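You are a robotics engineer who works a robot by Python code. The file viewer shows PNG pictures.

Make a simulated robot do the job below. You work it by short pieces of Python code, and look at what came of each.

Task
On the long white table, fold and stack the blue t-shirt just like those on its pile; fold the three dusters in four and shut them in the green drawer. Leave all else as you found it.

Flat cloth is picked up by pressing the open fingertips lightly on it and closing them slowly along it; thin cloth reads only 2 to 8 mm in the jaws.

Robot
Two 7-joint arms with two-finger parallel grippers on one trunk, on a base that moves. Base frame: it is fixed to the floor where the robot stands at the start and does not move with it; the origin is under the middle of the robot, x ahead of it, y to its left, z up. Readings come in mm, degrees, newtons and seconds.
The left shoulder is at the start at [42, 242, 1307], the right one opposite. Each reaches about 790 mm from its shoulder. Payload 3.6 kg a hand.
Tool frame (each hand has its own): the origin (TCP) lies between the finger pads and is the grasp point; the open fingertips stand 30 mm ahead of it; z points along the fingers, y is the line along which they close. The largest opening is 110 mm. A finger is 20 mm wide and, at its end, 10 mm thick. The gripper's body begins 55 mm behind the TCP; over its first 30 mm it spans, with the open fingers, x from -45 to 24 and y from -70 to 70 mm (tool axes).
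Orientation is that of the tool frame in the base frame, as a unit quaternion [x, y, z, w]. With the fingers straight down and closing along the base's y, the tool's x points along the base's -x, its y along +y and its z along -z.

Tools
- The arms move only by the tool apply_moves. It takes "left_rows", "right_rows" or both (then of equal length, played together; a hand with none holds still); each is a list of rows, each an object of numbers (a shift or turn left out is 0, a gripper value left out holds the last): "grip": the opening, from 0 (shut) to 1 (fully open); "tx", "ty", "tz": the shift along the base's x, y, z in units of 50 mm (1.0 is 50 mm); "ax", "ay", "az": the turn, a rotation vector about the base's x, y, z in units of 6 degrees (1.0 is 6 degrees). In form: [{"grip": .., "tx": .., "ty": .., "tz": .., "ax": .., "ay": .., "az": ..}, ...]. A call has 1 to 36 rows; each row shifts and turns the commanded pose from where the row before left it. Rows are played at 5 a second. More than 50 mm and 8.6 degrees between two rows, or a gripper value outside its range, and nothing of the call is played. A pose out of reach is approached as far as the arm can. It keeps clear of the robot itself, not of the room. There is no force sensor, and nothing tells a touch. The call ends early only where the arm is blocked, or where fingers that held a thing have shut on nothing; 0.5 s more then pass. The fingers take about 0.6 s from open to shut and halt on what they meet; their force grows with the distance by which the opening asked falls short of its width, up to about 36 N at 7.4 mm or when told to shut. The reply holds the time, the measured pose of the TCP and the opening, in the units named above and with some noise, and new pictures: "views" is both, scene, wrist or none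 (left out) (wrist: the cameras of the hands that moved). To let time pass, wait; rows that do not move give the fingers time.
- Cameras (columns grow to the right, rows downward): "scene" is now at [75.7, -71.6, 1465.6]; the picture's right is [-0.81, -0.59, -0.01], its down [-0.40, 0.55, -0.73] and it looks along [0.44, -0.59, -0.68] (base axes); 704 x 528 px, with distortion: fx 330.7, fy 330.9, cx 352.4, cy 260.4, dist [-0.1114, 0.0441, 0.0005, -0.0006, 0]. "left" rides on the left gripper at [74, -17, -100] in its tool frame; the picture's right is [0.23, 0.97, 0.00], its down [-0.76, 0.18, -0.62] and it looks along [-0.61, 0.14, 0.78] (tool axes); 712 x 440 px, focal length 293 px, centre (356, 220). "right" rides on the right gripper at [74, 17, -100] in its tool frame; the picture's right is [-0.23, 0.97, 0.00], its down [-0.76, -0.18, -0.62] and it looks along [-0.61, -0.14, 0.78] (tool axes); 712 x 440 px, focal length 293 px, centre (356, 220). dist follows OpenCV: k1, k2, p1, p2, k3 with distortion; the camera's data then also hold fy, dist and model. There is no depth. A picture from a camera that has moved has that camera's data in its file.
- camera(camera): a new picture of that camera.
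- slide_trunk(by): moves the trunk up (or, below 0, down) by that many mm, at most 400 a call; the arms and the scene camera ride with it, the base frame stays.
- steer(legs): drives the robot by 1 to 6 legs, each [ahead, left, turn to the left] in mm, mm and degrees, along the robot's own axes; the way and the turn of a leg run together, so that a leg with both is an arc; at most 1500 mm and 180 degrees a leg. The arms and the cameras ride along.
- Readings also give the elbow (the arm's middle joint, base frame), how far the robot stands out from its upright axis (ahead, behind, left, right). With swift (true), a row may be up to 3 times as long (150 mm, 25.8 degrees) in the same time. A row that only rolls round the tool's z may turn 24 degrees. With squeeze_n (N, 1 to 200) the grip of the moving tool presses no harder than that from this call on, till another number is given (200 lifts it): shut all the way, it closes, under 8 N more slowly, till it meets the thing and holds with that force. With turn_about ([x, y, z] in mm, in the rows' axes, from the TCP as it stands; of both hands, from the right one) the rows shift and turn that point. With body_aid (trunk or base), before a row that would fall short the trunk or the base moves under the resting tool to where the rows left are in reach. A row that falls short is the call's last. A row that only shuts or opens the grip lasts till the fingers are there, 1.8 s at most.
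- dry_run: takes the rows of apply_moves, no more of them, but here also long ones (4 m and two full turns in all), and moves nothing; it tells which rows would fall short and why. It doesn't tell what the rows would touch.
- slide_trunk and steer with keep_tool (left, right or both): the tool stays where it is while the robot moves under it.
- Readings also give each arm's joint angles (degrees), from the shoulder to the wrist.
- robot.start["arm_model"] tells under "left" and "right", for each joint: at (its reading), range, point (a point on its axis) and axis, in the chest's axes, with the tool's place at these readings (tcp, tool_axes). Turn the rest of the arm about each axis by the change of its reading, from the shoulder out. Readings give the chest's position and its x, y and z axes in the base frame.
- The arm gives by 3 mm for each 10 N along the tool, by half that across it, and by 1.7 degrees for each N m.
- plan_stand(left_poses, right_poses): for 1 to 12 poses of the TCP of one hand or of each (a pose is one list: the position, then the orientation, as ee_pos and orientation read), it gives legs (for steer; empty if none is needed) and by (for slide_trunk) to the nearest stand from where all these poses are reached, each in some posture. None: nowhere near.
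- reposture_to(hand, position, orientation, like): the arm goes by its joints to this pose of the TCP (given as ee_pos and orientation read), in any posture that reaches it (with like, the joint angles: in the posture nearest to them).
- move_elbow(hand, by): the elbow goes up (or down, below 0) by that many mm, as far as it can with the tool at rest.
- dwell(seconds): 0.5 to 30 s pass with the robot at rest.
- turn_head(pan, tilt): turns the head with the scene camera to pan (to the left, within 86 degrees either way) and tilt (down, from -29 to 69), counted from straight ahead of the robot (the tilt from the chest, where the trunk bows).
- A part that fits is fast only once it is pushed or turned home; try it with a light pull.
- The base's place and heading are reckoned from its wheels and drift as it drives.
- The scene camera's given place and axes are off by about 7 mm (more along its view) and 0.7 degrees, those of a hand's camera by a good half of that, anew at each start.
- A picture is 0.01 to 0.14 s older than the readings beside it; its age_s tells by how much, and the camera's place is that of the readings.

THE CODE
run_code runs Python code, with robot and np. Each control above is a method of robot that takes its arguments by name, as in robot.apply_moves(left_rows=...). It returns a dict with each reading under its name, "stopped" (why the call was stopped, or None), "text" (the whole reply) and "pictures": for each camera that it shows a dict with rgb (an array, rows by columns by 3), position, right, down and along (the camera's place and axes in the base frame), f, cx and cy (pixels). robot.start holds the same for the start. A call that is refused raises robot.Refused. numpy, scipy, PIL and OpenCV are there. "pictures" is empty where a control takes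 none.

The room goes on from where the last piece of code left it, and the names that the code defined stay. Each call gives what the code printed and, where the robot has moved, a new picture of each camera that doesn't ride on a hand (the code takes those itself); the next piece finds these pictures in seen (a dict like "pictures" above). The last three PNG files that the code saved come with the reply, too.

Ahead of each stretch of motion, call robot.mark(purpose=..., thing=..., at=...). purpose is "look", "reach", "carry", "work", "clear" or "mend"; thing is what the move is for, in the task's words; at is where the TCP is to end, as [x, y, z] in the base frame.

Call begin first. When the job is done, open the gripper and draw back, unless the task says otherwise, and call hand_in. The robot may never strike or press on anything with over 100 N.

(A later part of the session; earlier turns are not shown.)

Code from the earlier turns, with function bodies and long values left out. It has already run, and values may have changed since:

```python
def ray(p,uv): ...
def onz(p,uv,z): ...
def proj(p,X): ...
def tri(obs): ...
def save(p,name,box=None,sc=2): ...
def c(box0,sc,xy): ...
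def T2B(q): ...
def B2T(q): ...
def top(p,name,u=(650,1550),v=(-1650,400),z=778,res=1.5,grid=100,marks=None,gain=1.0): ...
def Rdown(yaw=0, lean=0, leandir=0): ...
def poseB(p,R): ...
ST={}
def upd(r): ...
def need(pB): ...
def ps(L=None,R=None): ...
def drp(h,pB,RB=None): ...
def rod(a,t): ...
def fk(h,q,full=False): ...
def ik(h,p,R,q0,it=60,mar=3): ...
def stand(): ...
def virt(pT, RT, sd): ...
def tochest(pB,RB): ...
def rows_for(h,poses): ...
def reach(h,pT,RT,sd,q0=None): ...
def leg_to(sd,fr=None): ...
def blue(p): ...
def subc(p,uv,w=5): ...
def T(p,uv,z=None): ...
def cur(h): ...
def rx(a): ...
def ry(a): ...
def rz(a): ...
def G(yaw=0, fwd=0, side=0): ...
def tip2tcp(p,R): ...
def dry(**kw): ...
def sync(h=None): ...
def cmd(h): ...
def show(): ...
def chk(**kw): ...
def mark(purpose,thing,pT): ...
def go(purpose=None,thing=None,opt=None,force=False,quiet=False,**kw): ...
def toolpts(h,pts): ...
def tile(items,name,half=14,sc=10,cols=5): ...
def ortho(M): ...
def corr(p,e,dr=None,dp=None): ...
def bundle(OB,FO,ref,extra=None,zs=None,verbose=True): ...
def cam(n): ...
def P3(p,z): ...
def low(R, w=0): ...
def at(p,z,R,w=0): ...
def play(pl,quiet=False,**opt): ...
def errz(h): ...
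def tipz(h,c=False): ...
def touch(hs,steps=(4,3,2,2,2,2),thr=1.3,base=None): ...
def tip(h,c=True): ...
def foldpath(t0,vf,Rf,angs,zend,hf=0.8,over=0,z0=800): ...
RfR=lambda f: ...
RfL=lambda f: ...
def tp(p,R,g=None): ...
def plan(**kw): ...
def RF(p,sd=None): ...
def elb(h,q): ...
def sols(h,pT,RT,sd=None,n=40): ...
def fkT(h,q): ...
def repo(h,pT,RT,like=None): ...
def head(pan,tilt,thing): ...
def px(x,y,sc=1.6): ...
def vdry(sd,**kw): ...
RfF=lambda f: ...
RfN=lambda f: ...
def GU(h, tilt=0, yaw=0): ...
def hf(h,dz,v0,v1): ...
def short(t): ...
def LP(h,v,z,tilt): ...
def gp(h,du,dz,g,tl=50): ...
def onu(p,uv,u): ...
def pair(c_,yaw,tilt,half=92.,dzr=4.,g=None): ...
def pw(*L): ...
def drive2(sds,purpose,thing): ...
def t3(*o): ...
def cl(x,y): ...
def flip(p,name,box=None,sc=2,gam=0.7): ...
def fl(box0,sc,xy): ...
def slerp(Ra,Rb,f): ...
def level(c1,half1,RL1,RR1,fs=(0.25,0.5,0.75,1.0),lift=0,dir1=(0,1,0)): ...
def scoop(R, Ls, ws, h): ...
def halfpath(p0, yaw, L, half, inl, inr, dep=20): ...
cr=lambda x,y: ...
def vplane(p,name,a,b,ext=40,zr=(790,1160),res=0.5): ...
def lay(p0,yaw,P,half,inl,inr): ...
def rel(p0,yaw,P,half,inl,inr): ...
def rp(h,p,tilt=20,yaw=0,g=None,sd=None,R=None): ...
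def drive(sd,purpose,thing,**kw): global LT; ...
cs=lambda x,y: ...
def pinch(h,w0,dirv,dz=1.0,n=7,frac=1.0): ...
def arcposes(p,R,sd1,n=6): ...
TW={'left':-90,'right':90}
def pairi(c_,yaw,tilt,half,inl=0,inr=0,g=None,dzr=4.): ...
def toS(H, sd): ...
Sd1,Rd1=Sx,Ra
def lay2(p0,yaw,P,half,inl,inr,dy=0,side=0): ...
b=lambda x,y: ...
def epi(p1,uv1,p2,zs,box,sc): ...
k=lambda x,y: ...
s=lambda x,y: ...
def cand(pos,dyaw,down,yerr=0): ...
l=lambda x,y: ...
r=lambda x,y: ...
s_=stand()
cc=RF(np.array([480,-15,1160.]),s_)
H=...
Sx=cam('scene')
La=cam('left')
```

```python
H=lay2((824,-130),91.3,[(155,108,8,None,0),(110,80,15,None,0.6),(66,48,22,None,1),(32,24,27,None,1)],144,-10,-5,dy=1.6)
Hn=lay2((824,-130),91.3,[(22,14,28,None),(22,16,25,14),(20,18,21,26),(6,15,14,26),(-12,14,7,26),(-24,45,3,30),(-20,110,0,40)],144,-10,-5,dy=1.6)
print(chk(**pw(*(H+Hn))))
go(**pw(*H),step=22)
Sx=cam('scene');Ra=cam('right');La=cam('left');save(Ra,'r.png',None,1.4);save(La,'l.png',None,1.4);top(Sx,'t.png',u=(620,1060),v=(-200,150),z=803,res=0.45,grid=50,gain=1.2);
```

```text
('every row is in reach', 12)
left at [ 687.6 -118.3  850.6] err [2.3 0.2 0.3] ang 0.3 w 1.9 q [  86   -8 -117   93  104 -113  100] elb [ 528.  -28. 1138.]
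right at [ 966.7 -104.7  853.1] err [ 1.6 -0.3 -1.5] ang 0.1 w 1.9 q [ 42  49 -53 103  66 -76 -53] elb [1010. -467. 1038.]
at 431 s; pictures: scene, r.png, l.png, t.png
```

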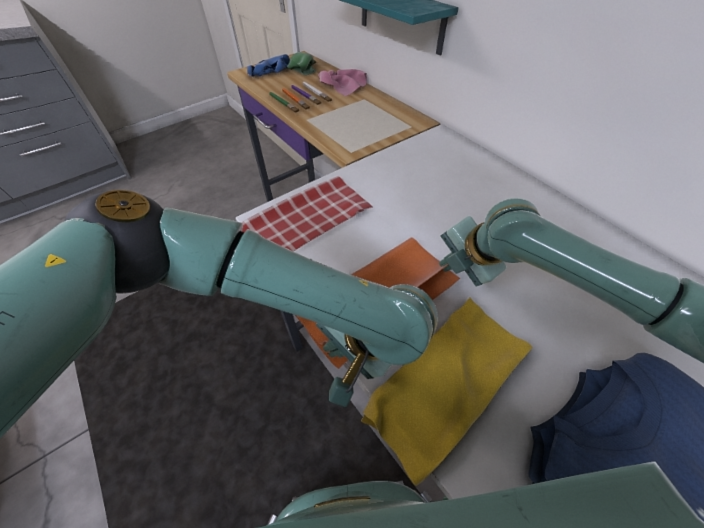

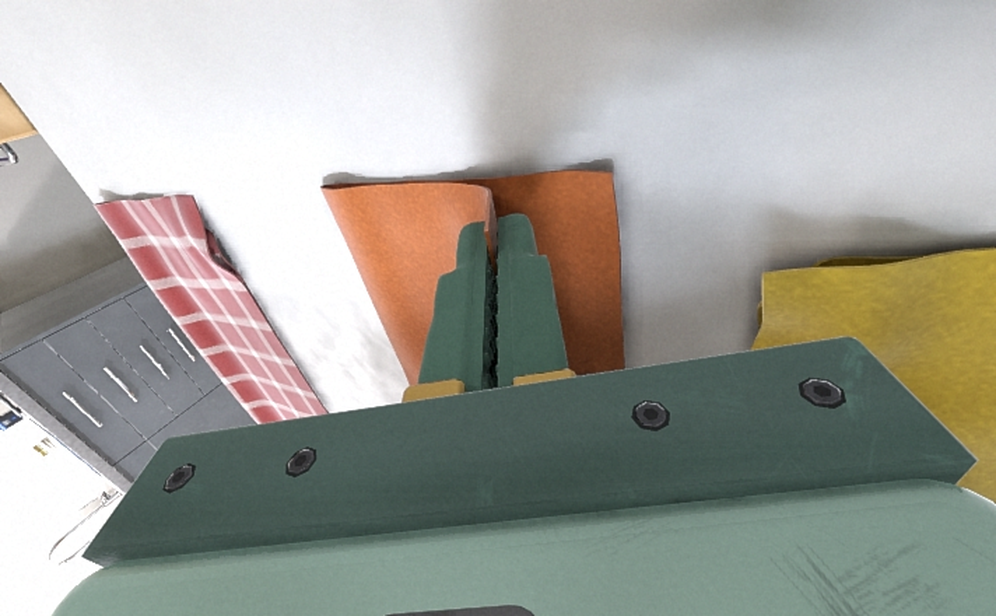

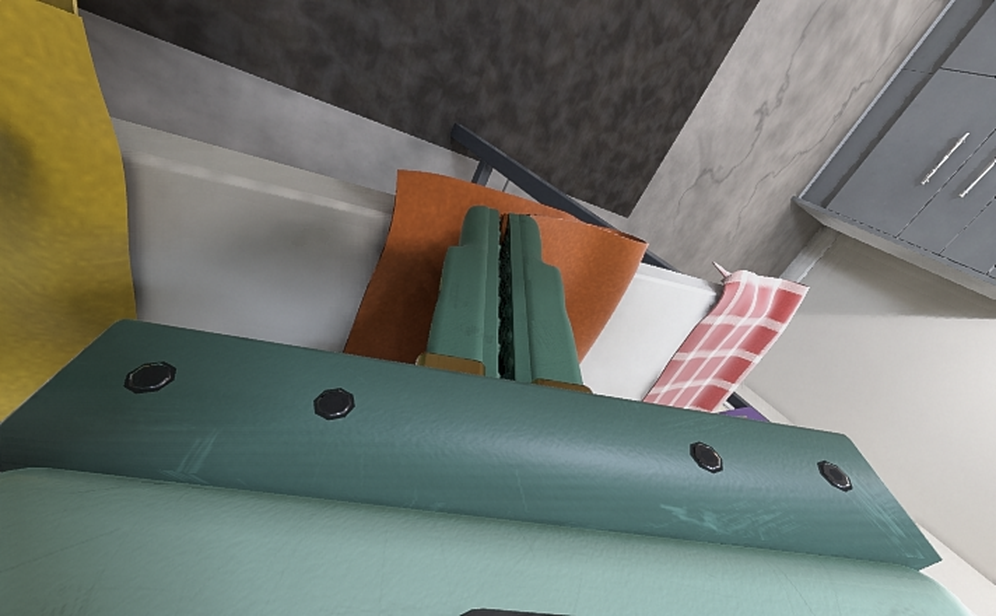

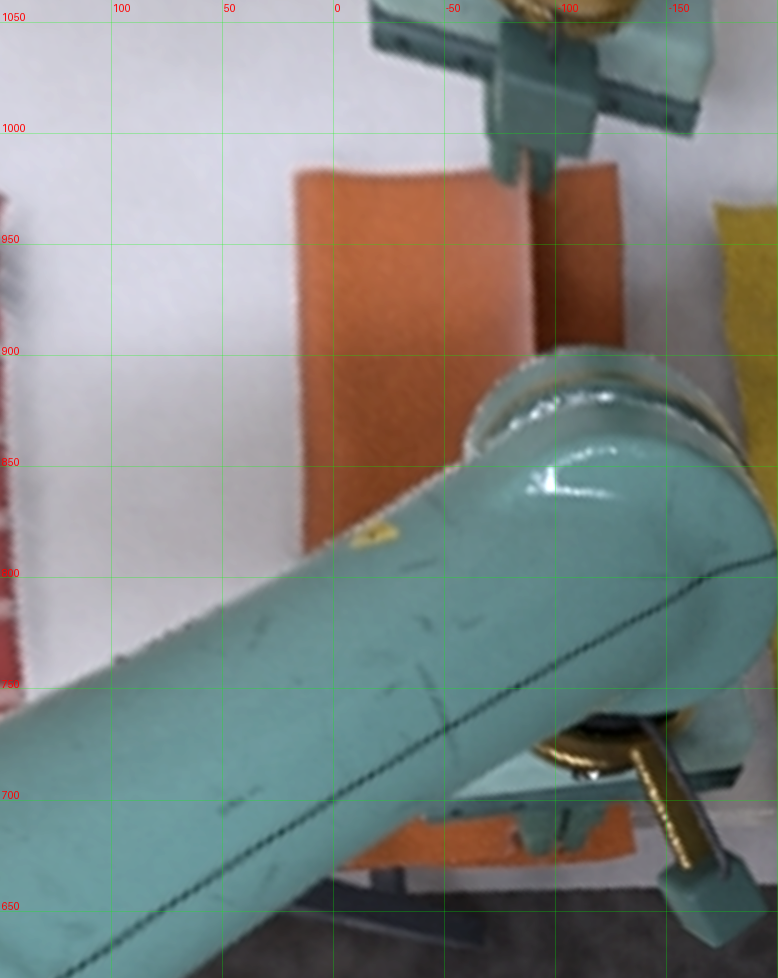

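```python
go(**pw(*Hn[:1]),nmin=2,quiet=True);go('clear','orange duster',**pw(*Hn[1:3]),nmin=3,quiet=True);go(**pw(*Hn[3:]),step=18)
Sx=cam('scene');Ra=cam('right');La=cam('left');save(Ra,'r.png',None,1.4);save(La,'l.png',None,1.4);top(Sx,'t.png',u=(620,1060),v=(-200,150),z=803,res=0.45,grid=50,gain=1.2);
```

```text
left at [ 687.6 -157.3  939. ] err [ 1.8 -0.3 -0.5] ang 0.3 w 38.9 q [  90    2 -100  101  123 -107   86] elb [ 488.   10. 1171.]
right at [ 968.  -143.2  942.8] err [ 2.4 -0.4 -1.1] ang 0.2 w 38.9 q [  65   48  -63  104  108 -122  -30] elb [1034. -413. 1102.]
at 435 s; pictures: scene, r.png, l.png, t.png
```

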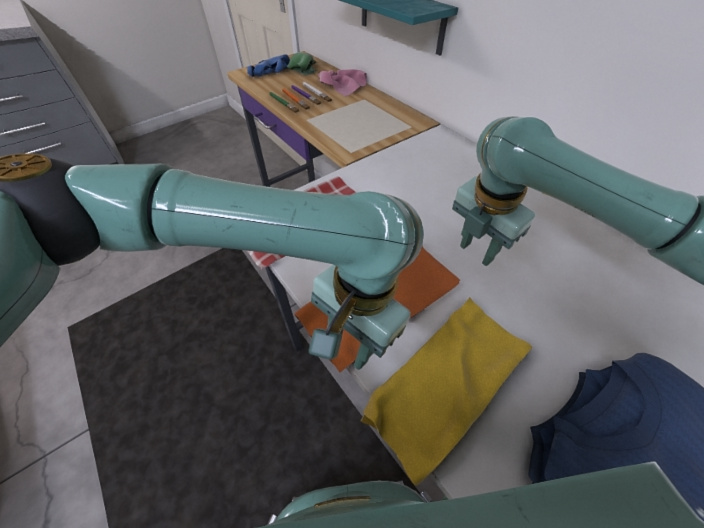

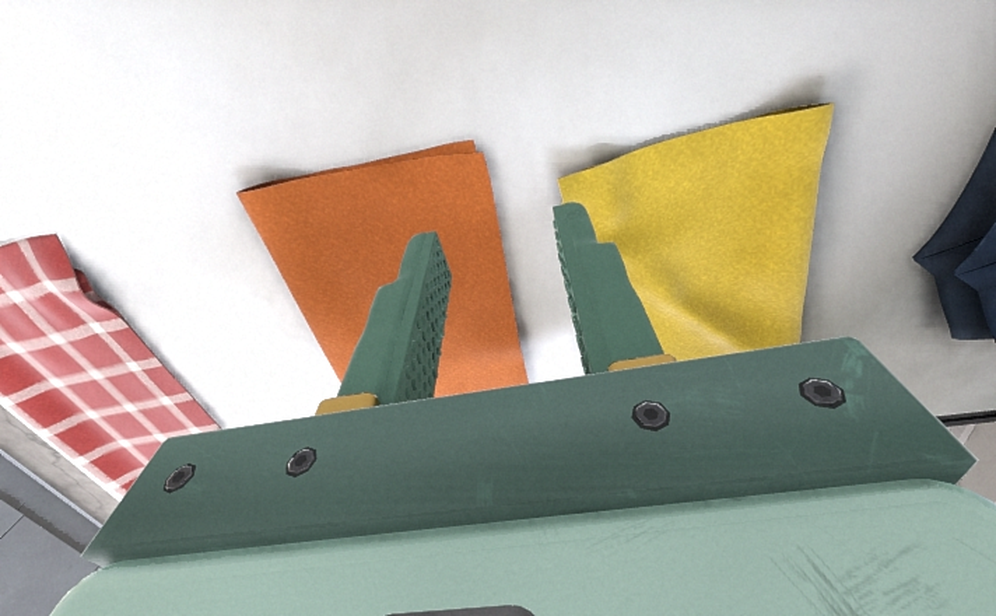

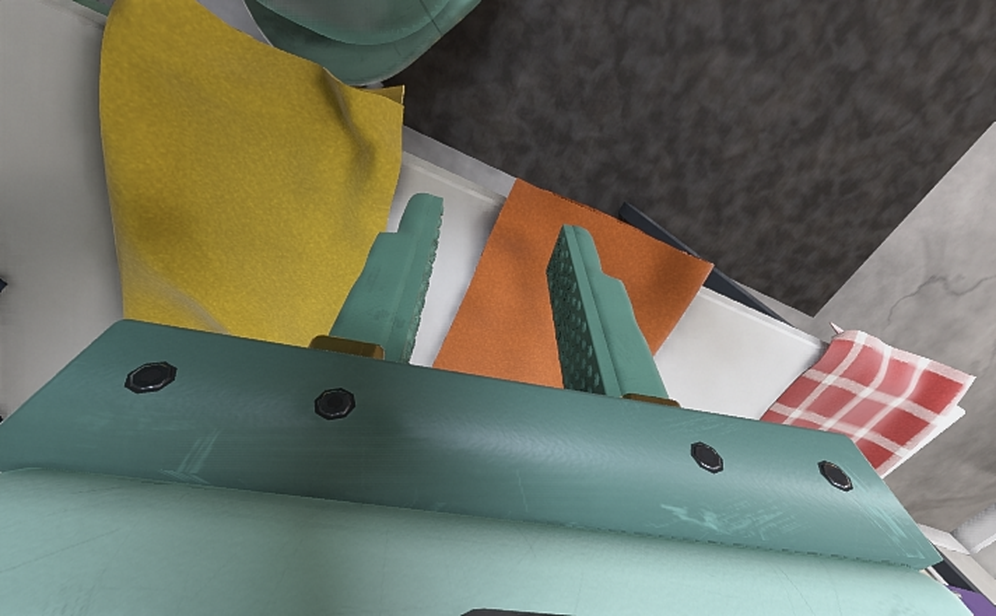

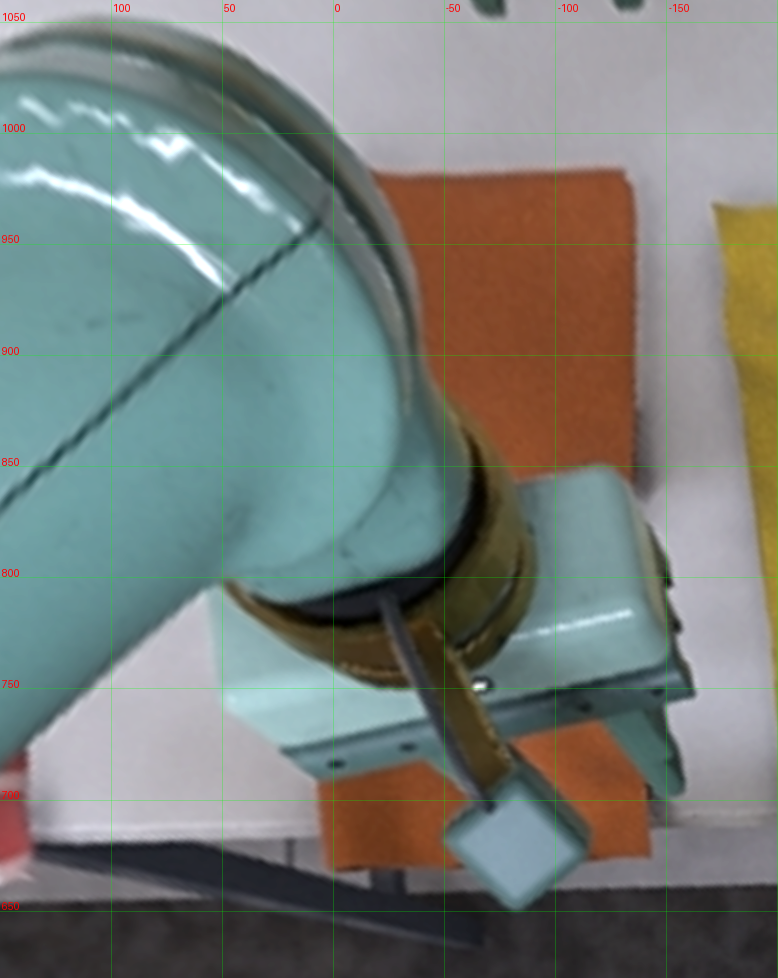

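```python
save(Sd1,'s.png',(410,210,510,320),9);save(Rd1,'r.png',(60,50,370,170),4)
r=lambda x,y:c((0,0),1.6,(x,y))
for nm,o in dict(nb=[(Rd1,r(381,177)),(Sd1,r(727,434))],ne=[(Rd1,r(353,134)),(Sd1,r(742,438))],fe=[(Rd1,r(227,163)),(Sd1,r(773,393))],fb=[(Rd1,r(249,204)),(Sd1,r(762,386))],cb=[(Rd1,r(559,121)),(Sd1,r(666,504))]).items(): print(nm,t3(*o))
```

```text
nb (array([ 711., -538.,  716.]), [4.6, 4.6])
ne (array([ 686., -556.,  699.]), [1.2, 1.2])
fe (array([ 692., -698.,  670.]), [3.5, 3.5])
fb (array([ 708., -647.,  729.]), [1.8, 1.8])
cb (array([ 720., -406.,  663.]), [2.1, 2.1])
at 435 s; pictures: s.png, r.png
```

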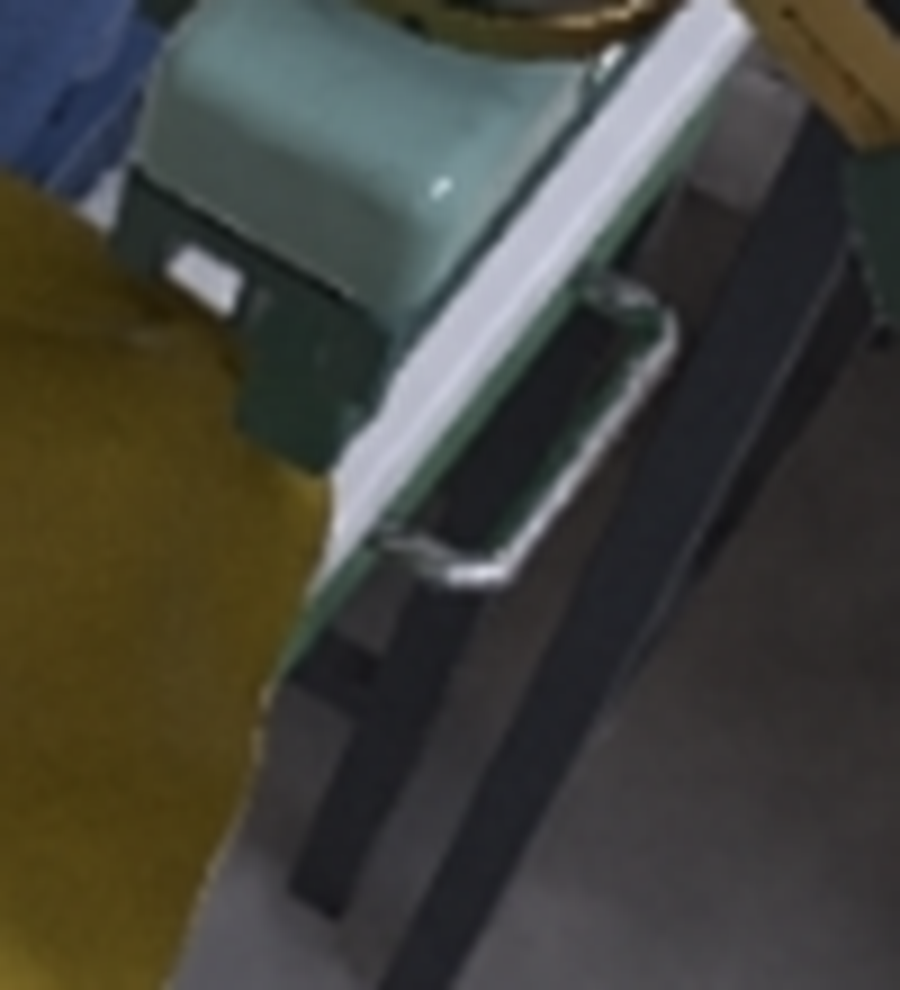

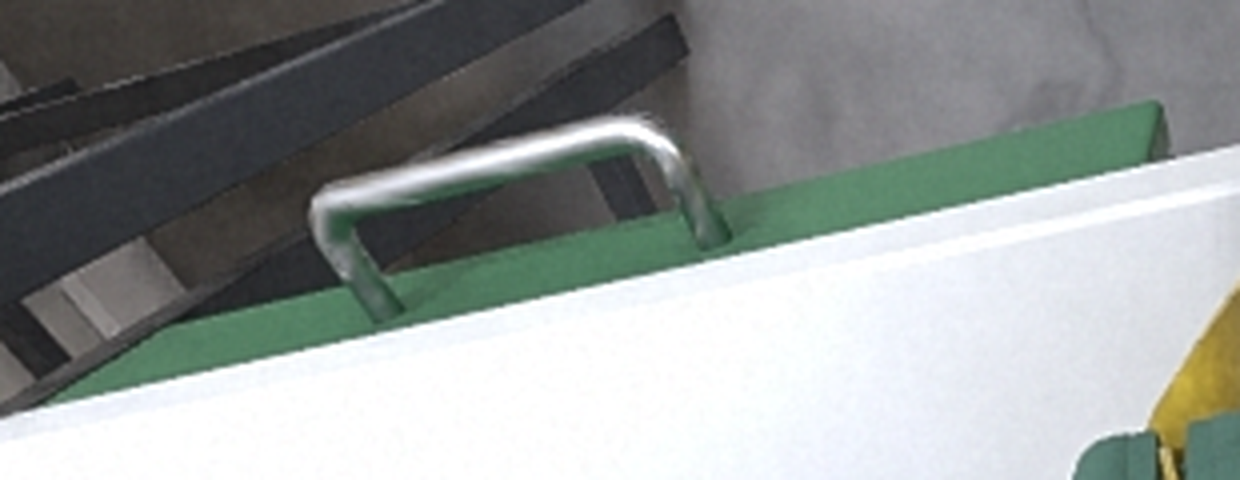

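```python
TW['left']=-90
for S1 in[(195,-265,-25),(200,-270,-18),(215,-250,-28)]:
    Rh=GU('right',60,0)
    print(S1,'handle',vdry(S1,right=[tp((600,-605,800),GU('right',45)),tp((640,-605,735),Rh),tp((695,-605,700),Rh),tp((550,-605,700),Rh),tp((400,-605,700),Rh)])[:200])
    for v in(-275,-65,215):
        print('   ',v,vdry(S1,left=[tp((600,v,950),GU('left',30)),tp((640,v,850),GU('left',50)),tp((712,v,795),GU('left',50)),tp((760,v,1000),GU('left',25)),tp((700,v,1120),GU('left',15)),tp((570,-500,1080),GU('left',8,-40)),tp((570,-560,700),GU('left',0,-90))])[:200])
```

```text
(195, -265, -25) handle every row is in reach
    -275 left hand would fall short: row 7 (row 7: joint 2 at its end (1 is at the shoulder); short by 10.0 mm and 1.0 degrees; the last pose is in reach with the trunk moved by -100.0 mm; with body_aid the ro
    -65 left hand would fall short: row 1, 2, 3, 4, 7 (row 1: joint 4 at its end (1 is at the shoulder); short by 191.0 mm and 17.0 degrees; the last pose is in reach with the trunk moved by -100.0 mm; with b
    215 left hand would fall short: row 1, 2, 3, 4, 5, 6, 7 (row 1: joint 4 at its end (1 is at the shoulder); short by 462.0 mm and 25.0 degrees; the last pose is in reach with the trunk moved by -100.0 mm; 
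(200, -270, -18) handle every row is in reach
    -275 left hand would fall short: row 7 (row 7: joint 2 at its end (1 is at the shoulder); short by 59.0 mm and 7.0 degrees; the last pose is in reach with the trunk moved by -150.0 mm; with body_aid the ro
    -65 left hand would fall short: row 1, 2, 3, 7 (row 1: joint 4 at its end (1 is at the shoulder); short by 150.0 mm and 17.0 degrees; the last pose is in reach with the trunk moved by -150.0 mm; with body
    215 left hand would fall short: row 1, 2, 3, 4, 5, 6, 7 (row 1: joint 4 at its end (1 is at the shoulder); short by 417.0 mm and 26.0 degrees; the last pose is in reach with the trunk moved by -150.0 mm; 
(215, -250, -28) handle every row is in reach
    -275 every row is in reach
    -65 left hand would fall short: row 1, 2, 3, 4, 5, 6 (row 1: joint 4 at its end (1 is at the shoulder); short by 198.0 mm and 18.0 degrees; the last pose is in reach with the trunk moved by -100.0 mm; wit
    215 left hand would fall short: row 1, 2, 3, 4, 5, 6 (row 1: joint 4 at its end (1 is at the shoulder); short by 468.0 mm and 25.0 degrees; the last pose is in reach with the trunk moved by -100.0 mm; wit
at 435 s; pictures: scene
```

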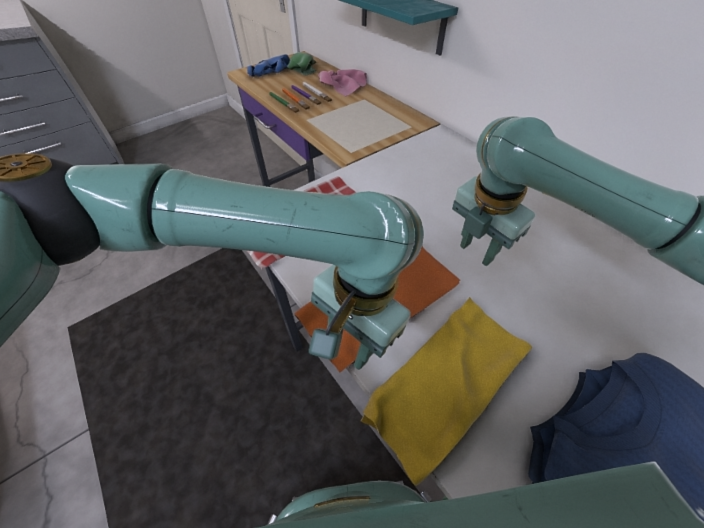

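```python
ps=cam('scene');save(ps,'s.png',sc=1.6)
print(stand());show()
```

```text
[ 503.8 -427.5   61.3]
left at [ 687.6 -157.3  939. ] err [ 1.8 -0.3 -0.5] ang 0.3 w 38.9 q [  90    2 -100  101  123 -107   86] elb [ 488.   10. 1171.]
right at [ 968.  -143.2  942.8] err [ 2.4 -0.4 -1.1] ang 0.2 w 38.9 q [  65   48  -63  104  108 -122  -30] elb [1034. -413. 1102.]
at 435 s; pictures: s.png
```

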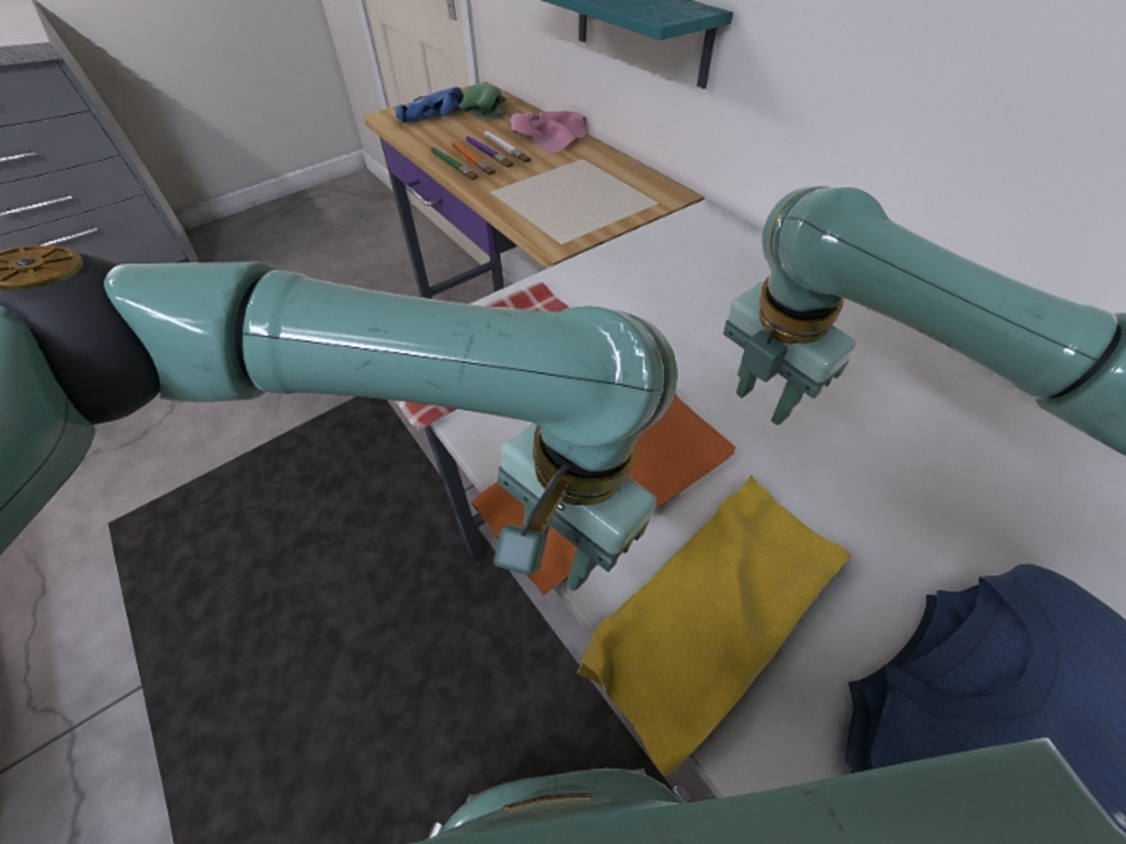

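```python
print({k:v for k,v in ST.items() if 'stand' in k or 'chest' in k or 'trunk' in k})
def keyposes():
    K={}
    K['h0']=tp((690,-590,707),GU('right',55));K['h1']=tp((370,-590,707),GU('right',55))
    for n_,v_ in(('y',-272),('o',-62),('r',211)):
        K[n_+'a']=tp((650,v_,790),GU('right',52));K[n_]=tp((690,v_,800),GU('right',52));K[n_+'l']=tp((680,v_-60,1140),GU('right',20,-15))
    K['d0']=tp((590,-570,1010),GU('right',10,-90));K['d1']=tp((590,-760,790),GU('right',4,-90));K['d2']=tp((590,-620,680),GU('right',28,-90))
    K['e1']=tp((590,-440,790),GU('right',-4,-90));K['e2']=tp((590,-580,680),GU('right',-28,-90));K['f2']=tp((450,-620,680),GU('right',28,-90))
    return K
K=keyposes()
for sd in [(260,0,0),(260,-40,0),(300,-40,0),(230,-100,10),(260,-100,15),(200,-100,5),(240,-160,15)]:
    sd=np.array(sd,float);o={}
    for n_,x in K.items():
        s_=sols('right',x[0],x[1],sd,n=10);o[n_]=s_[0][0] if s_ else None
    print(sd,o)
```

```text
{'trunk travel left (down, up)': [-327.0, 436.0], 'stands out': [530.0, 320.0, 300.0, 530.0], 'chest position': [436.6, -491.3, 1216.9], 'chest axes': [[0.634, 0.7649, -0.1136], [-0.7699, 0.6382, 0.0002], [0.0727, 0.0873, 0.9935]]}
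[260.   0.   0.] {'h0': 60, 'h1': 42, 'ya': 18, 'y': 21, 'yl': 17, 'oa': 29, 'o': 31, 'ol': 22, 'ra': None, 'r': None, 'rl': 4, 'd0': 31, 'd1': 20, 'd2': 67, 'e1': 34, 'e2': None, 'f2': 50}
[260. -40.   0.] {'h0': 56, 'h1': 52, 'ya': 18, 'y': 20, 'yl': 15, 'oa': 18, 'o': 36, 'ol': 22, 'ra': None, 'r': None, 'rl': None, 'd0': 26, 'd1': 49, 'd2': 61, 'e1': 29, 'e2': 37, 'f2': 43}
[300. -40.   0.] {'h0': 67, 'h1': 38, 'ya': 14, 'y': 16, 'yl': 7, 'oa': 31, 'o': 32, 'ol': 12, 'ra': None, 'r': None, 'rl': None, 'd0': 20, 'd1': 50, 'd2': 54, 'e1': 16, 'e2': 48, 'f2': 41}
[ 230. -100.   10.] {'h0': 40, 'h1': 30, 'ya': 18, 'y': 20, 'yl': 13, 'oa': 5, 'o': 38, 'ol': 21, 'ra': None, 'r': None, 'rl': None, 'd0': 18, 'd1': 55, 'd2': 52, 'e1': 23, 'e2': 53, 'f2': 24}
[ 260. -100.   15.] {'h0': 59, 'h1': 36, 'ya': 13, 'y': 14, 'yl': 3, 'oa': 35, 'o': 34, 'ol': 17, 'ra': None, 'r': None, 'rl': None, 'd0': 11, 'd1': 34, 'd2': 44, 'e1': 16, 'e2': 53, 'f2': 35}
[ 200. -100.    5.] {'h0': 67, 'h1': 41, 'ya': 23, 'y': 27, 'yl': 21, 'oa': 33, 'o': 33, 'ol': 27, 'ra': None, 'r': None, 'rl': None, 'd0': 26, 'd1': 54, 'd2': 61, 'e1': 31, 'e2': 47, 'f2': 40}
[ 240. -160.   15.] {'h0': 48, 'h1': 45, 'ya': 18, 'y': 19, 'yl': 3, 'oa': 30, 'o': 31, 'ol': 7, 'ra': None, 'r': None, 'rl': None, 'd0': 6, 'd1': 44, 'd2': 43, 'e1': 15, 'e2': 46, 'f2': 29}
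at 435 s; pictures: none, as the robot has not moved
```

```python
ps=drive((200,-100,3),'reach','green drawer')
print(LT[:600])
ps=head(-38,47,'green drawer')
save(ps,'s.png',sc=1.6);show()
```

```text
['stands out: [530.0, 310.0, 300.0, 540.0]', 'cut short: leg 1'] None stand [ 211.7 -100.     1.8]
time: 438.7
left_ee_pos: [500.9, -220.6, 938.8]
left_orientation: [0.48, 0.873, 0.056, -0.068]
left_gripper_width: 38.9
left_joint angles: [91.0, 2.1, -100.8, 103.3, 122.4, -107.0, 87.5]
left_elbow: [591.0, 21.9, 1174.0]
right_ee_pos: [608.1, -480.5, 941.6]
right_orientation: [0.829, -0.557, 0.036, 0.023]
right_gripper_width: 38.9
right_joint angles: [64.7, 49.1, -63.0, 106.1, 107.7, -121.7, -29.3]
right_elbow: [368.0, -636.0, 1104.1]
trunk travel left (down, up): [-328.0, 435.0]
robot x, y, heading: [188.7, -138.6, -9.2]
stands out: [530.0, 310.0, 300.0, 540.0]
chest position: [229.3, -146.5,
left at [ 533.7 -121.3  938.8] err [-0.  -0.3  0. ] ang 0.0 w 38.9 q [  91    2 -101  103  122 -107   88] elb [ 576.  134. 1174.]
right at [ 688.6 -355.9  941.5] err [-0.1 -0.2 -0.1] ang 0.1 w 38.9 q [  65   49  -63  106  108 -122  -29] elb [ 483. -554. 1104.]
at 440 s; pictures: scene, s.png
```

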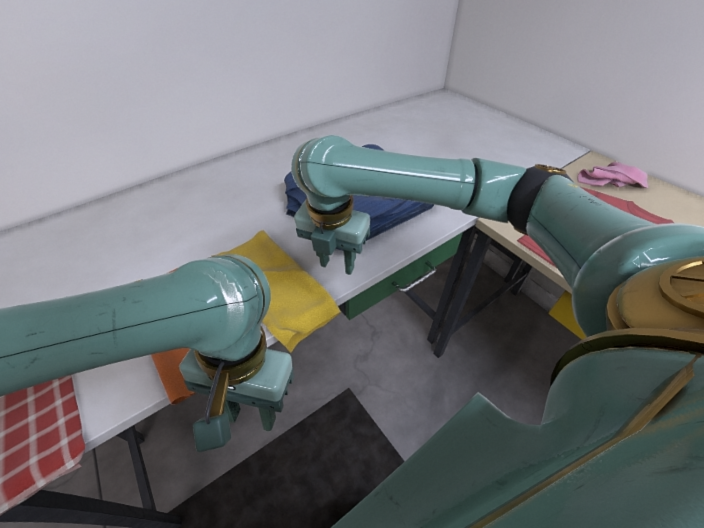

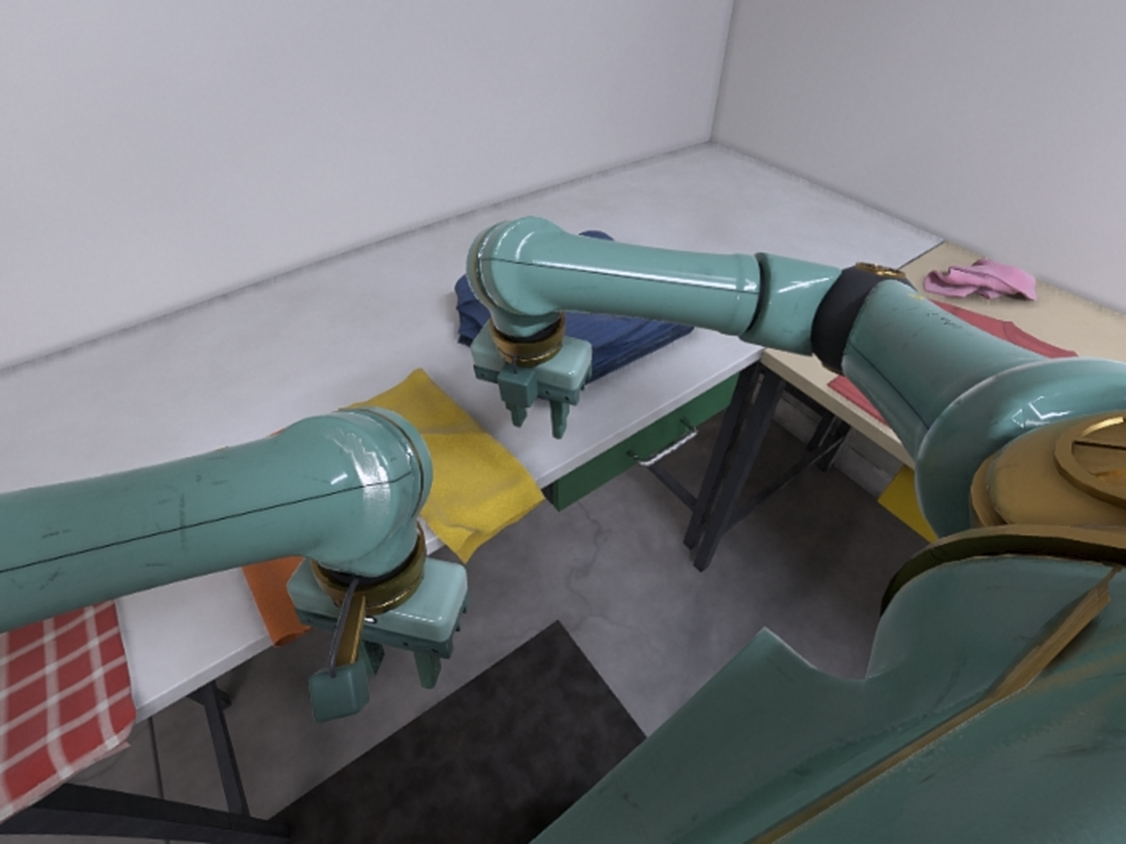

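```python
ps=cam('scene');pl_=cam('left');pr_=cam('right')
save(ps,'s.png',box=(310,190,510,340),sc=5)
top(ps,'t.png',u=(550,1100),v=(-900,350),z=799,res=1.2,grid=50)
save(pl_,'l.png',sc=1.6)
print(LT[600:])
```

```text
1217.7]
chest axes: [[0.9794, -0.1592, -0.1241], [0.1605, 0.987, -0.0002], [0.1225, -0.0197, 0.9923]]
head pan, tilt: [-7.9, 52.0]
cut short: leg 1
at 440 s; pictures: s.png, t.png, l.png
```

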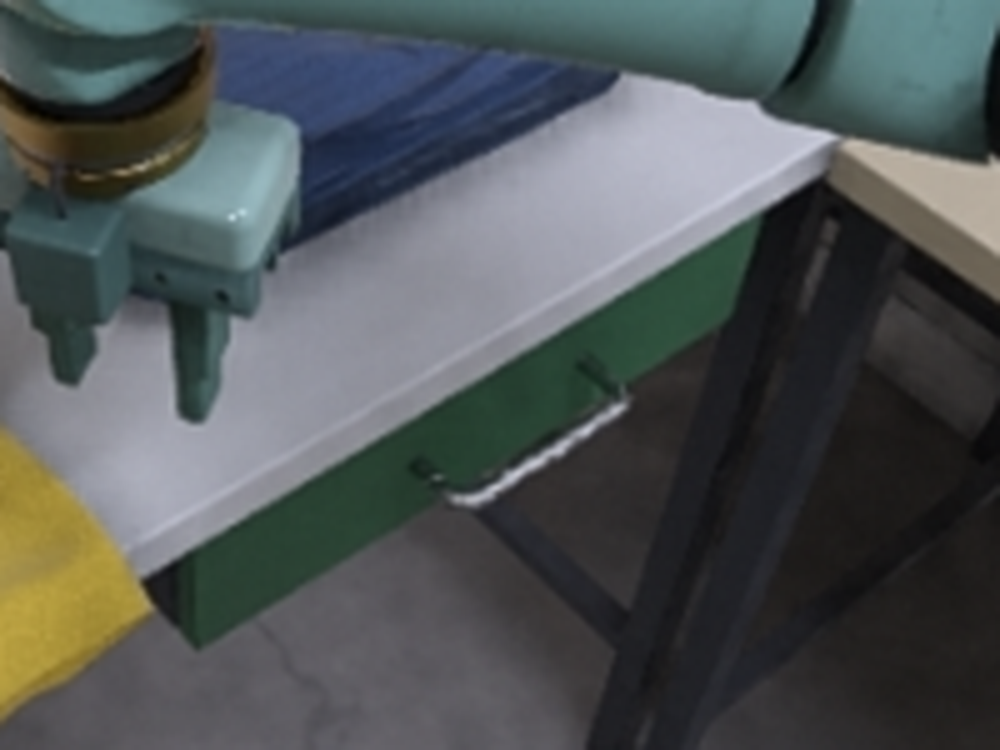

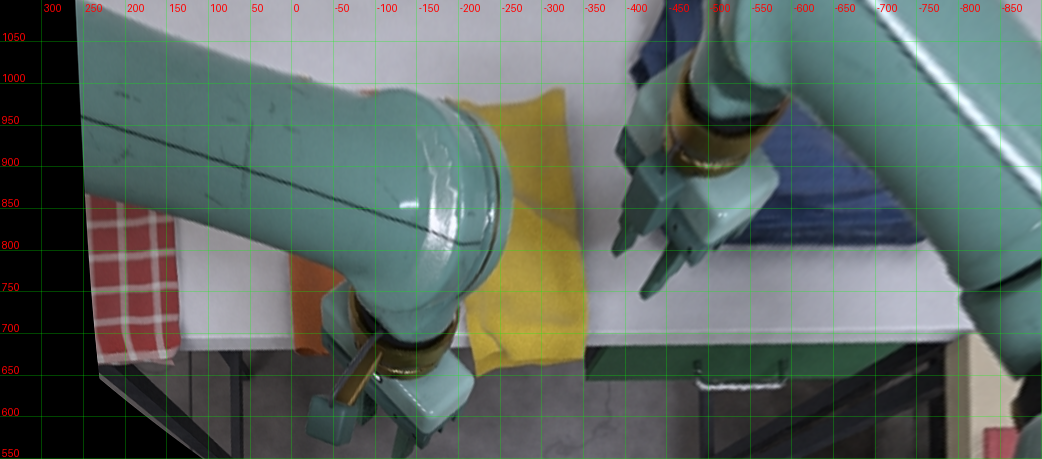

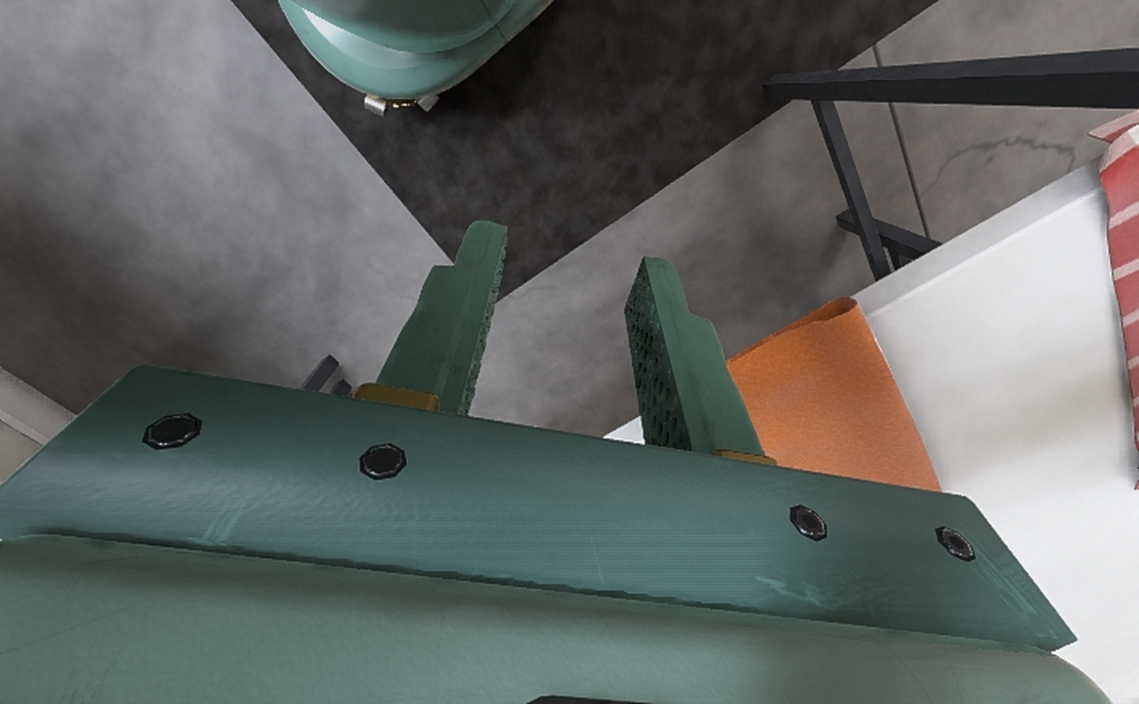

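```python
Rl=cmd('left')[1]
print(np.round(Rl.as_matrix(),2),np.round(cmd('right')[1].as_matrix(),2))
RH=GU('right',64,0.6)
R0=cmd('right')[1]
wr=[tp((630,-490,850),slerp(R0,RH,0.55),40),tp((625,-597,735),RH,42)]
wl=[((520,60,965),Rl),((500,250,990),Rl)]
print(chk(left=wl,right=wr))
```

```text
[[-0.7  0.7 -0.1]
 [ 0.7  0.7  0.1]
 [ 0.2  0.  -1. ]] [[ 0.6 -0.8  0.1]
 [-0.8 -0.6 -0.1]
 [ 0.1 -0.  -1. ]]
('every row is in reach', 11)
at 440 s; pictures: scene
```

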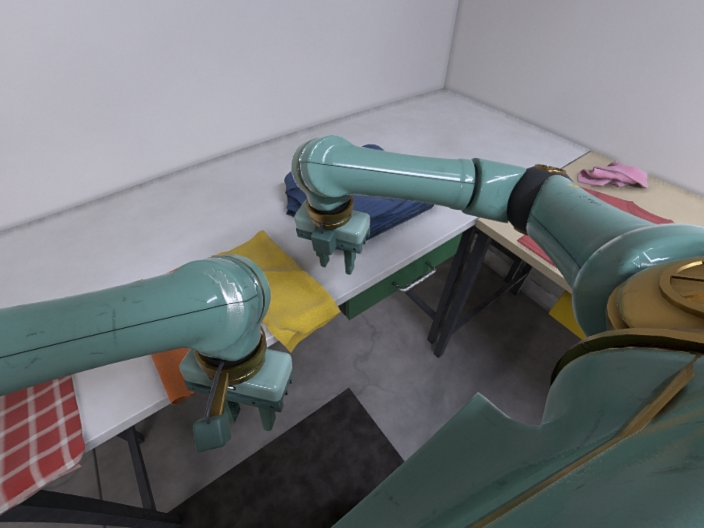

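```python
ps0=cam('scene')
go('reach','green drawer handle',left=wl,right=wr)
pr1=cam('right');save(pr1,'r.png',sc=1.8)
ps=cam('scene');top(ps,'t.png',u=(550,1100),v=(-900,350),z=799,res=1.2,grid=50)
```

```text
left at [499.2 249.6 990.6] err [-0.8 -0.4  0.6] ang 0.3 w 38.9 q [  98   80 -100  139  122 -116   49] elb [ 339.  447. 1209.]
right at [ 596.  -597.2  749.8] err [-2.   0.   1.6] ang 0.1 w 41.9 q [  4  71 -59  85 -72 -44  83] elb [ 296. -628. 1088.]
at 443 s; pictures: scene, r.png, t.png
```

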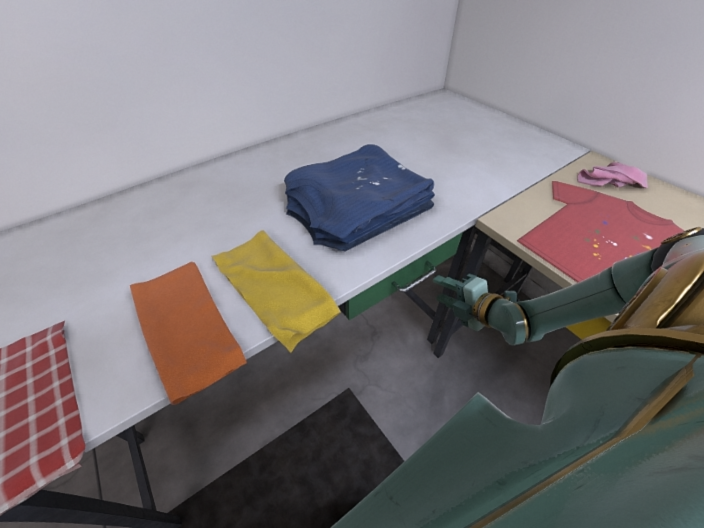

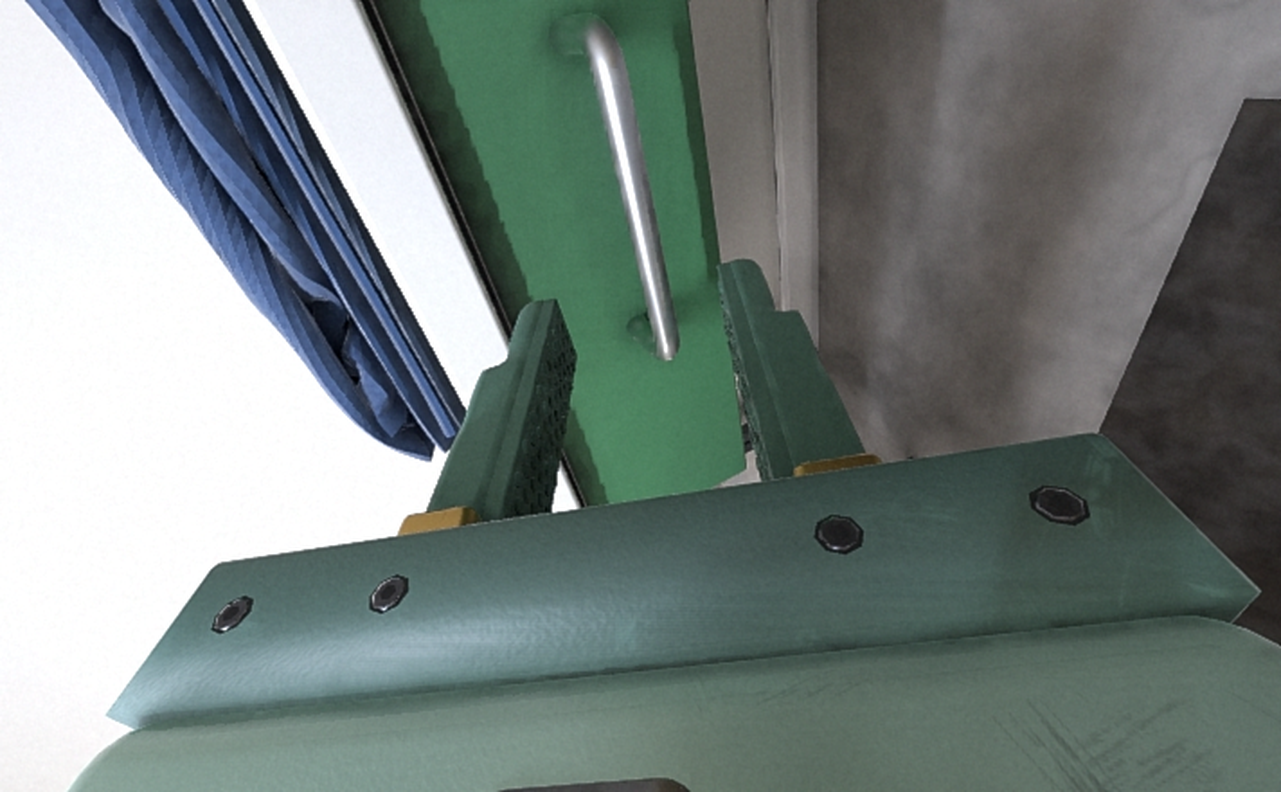

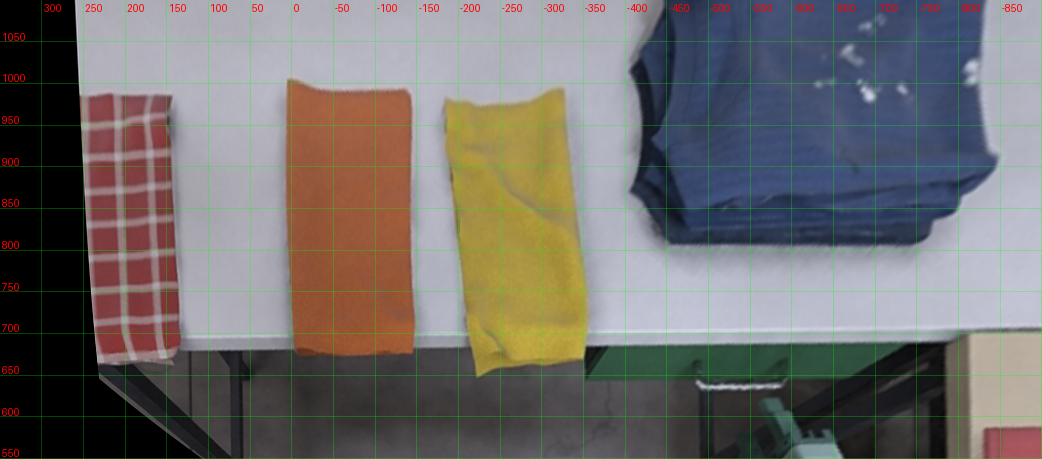

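```python
show();print(stand())
b0=(310,190)
def sp(x,y): return (310+x/5-0.4,190+y/5-0.4)
def hp(x,y): return (x/1.8-0.2,y/1.8-0.2)
print('left root',t3((ps0,sp(422,466)),(pr1,hp(641,328))))
print('right root',t3((ps0,sp(586,366)),(pr1,hp(573,36))))
print('left bend',t3((ps0,sp(462,498)),(pr1,hp(667,347))))
print('right bend',t3((ps0,sp(622,403)),(pr1,hp(603,45))))
print('front lower left',t3((ps0,sp(199,648)),(pr1,hp(746,468))))
```

```text
left at [499.2 249.6 990.6] err [-0.8 -0.4  0.6] ang 0.3 w 38.9 q [  98   80 -100  139  122 -116   49] elb [ 339.  447. 1209.]
right at [ 596.  -597.2  749.8] err [-2.   0.   1.6] ang 0.1 w 41.9 q [  4  71 -59  85 -72 -44  83] elb [ 296. -628. 1088.]
[ 211.7 -100.     1.8]
left root (array([ 712., -538.,  710.]), [2.1, 2.1])
right root (array([ 716., -658.,  706.]), [2.2, 2.2])
left bend (array([ 684., -541.,  710.]), [2.4, 2.4])
right bend (array([ 685., -655.,  707.]), [1.6, 1.6])
front lower left (array([ 714., -402.,  663.]), [1.5, 1.5])
at 443 s; pictures: none, as the robot has not moved
```

```python
for xy in[(612,90),(640,215),(664,330)]: print(onu(pr1,hp(*xy),684).round(1))
bar=np.array([684,-598,708.5]);zf=RH.apply([0,0,1])
tg=bar+14*zf
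print(tg)
pull=[tp(tg+rz(0.6).apply([-d_,0,0]),RH) for d_ in (100,200,300,350)]
print(chk(right=[tp(tg,RH,32)]+pull))
go('reach','green drawer handle',right=[tp(tg,RH,32)],step=30)
go('reach','green drawer handle',right=[tp(tg,RH,0)])
pr2=cam('right');save(pr2,'r.png',sc=1.5)
```

```text
[ 684.  -641.2  706.4]
[ 684.  -599.1  706.7]
[ 684.  -547.8  707.8]
[ 696.6 -597.9  702.4]
('every row is in reach', 12)
left at [499.  249.4 991.1] err [-1.  -0.6  1.1] ang 0.3 w 38.9 q [ 103   80 -103  139  124 -116   50] elb [ 339.  447. 1206.]
right at [ 668.  -598.   717.6] err [-1.6  0.1  2.1] ang 0.2 w 30.9 q [ 16  61 -61  69 -85 -33  87] elb [ 331. -601. 1036.]
left at [499.1 249.2 991.5] err [-0.9 -0.8  1.5] ang 0.3 w 38.9 q [ 103   80 -103  139  124 -116   50] elb [ 339.  447. 1206.]
right at [ 667.3 -597.9  716.1] err [-2.3  0.3  0.6] ang 0.3 w 10.7 q [ 16  61 -61  69 -85 -32  87] elb [ 331. -601. 1035.]
at 446 s; pictures: scene, r.png
```

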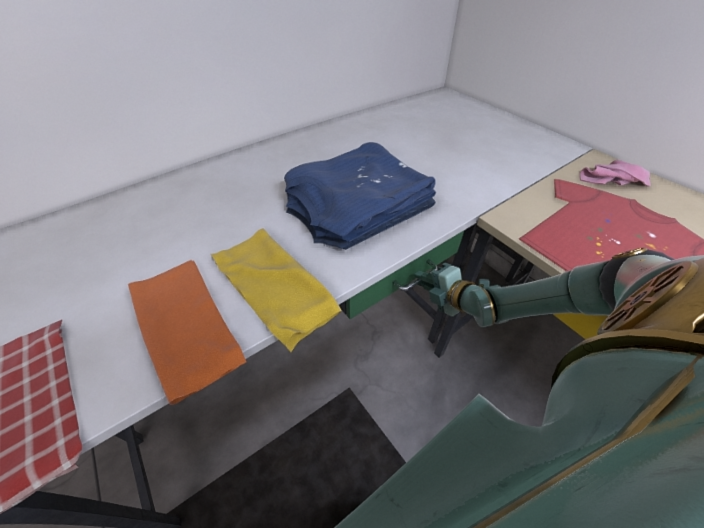

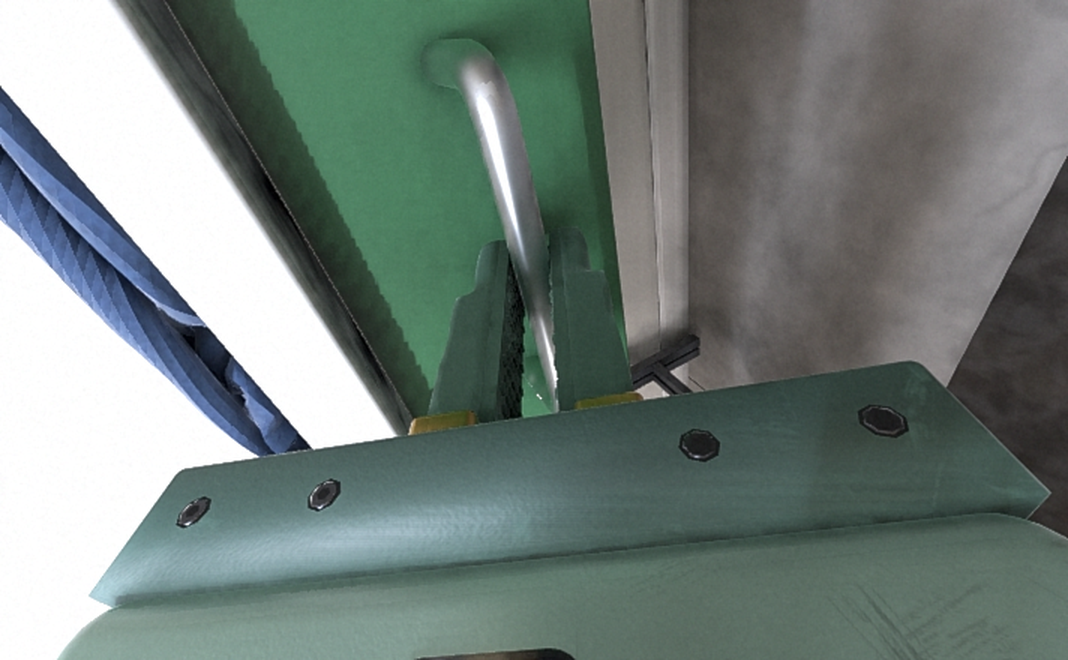

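```python
def hpos(d_): return tp(tg+rz(0.6).apply([-d_,0,0]),RH)
go('work','green drawer',right=[hpos(220)],step=22)
ps=cam('scene');save(ps,'s.png',box=(310,200,610,425),sc=3.5)
pr2=cam('right');save(pr2,'r.png',sc=1.5)
```

```text
left at [499.7 249.  991.3] err [-0.3 -1.   1.3] ang 0.3 w 38.9 q [ 103   80 -103  139  124 -116   50] elb [ 339.  447. 1206.]
right at [ 452.7 -601.   716.1] err [ 3.1 -0.5  0.6] ang 0.7 w 10.7 q [-18  71 -58  85 -73 -68  96] elb [ 251. -629. 1083.]
at 448 s; pictures: scene, s.png, r.png
```

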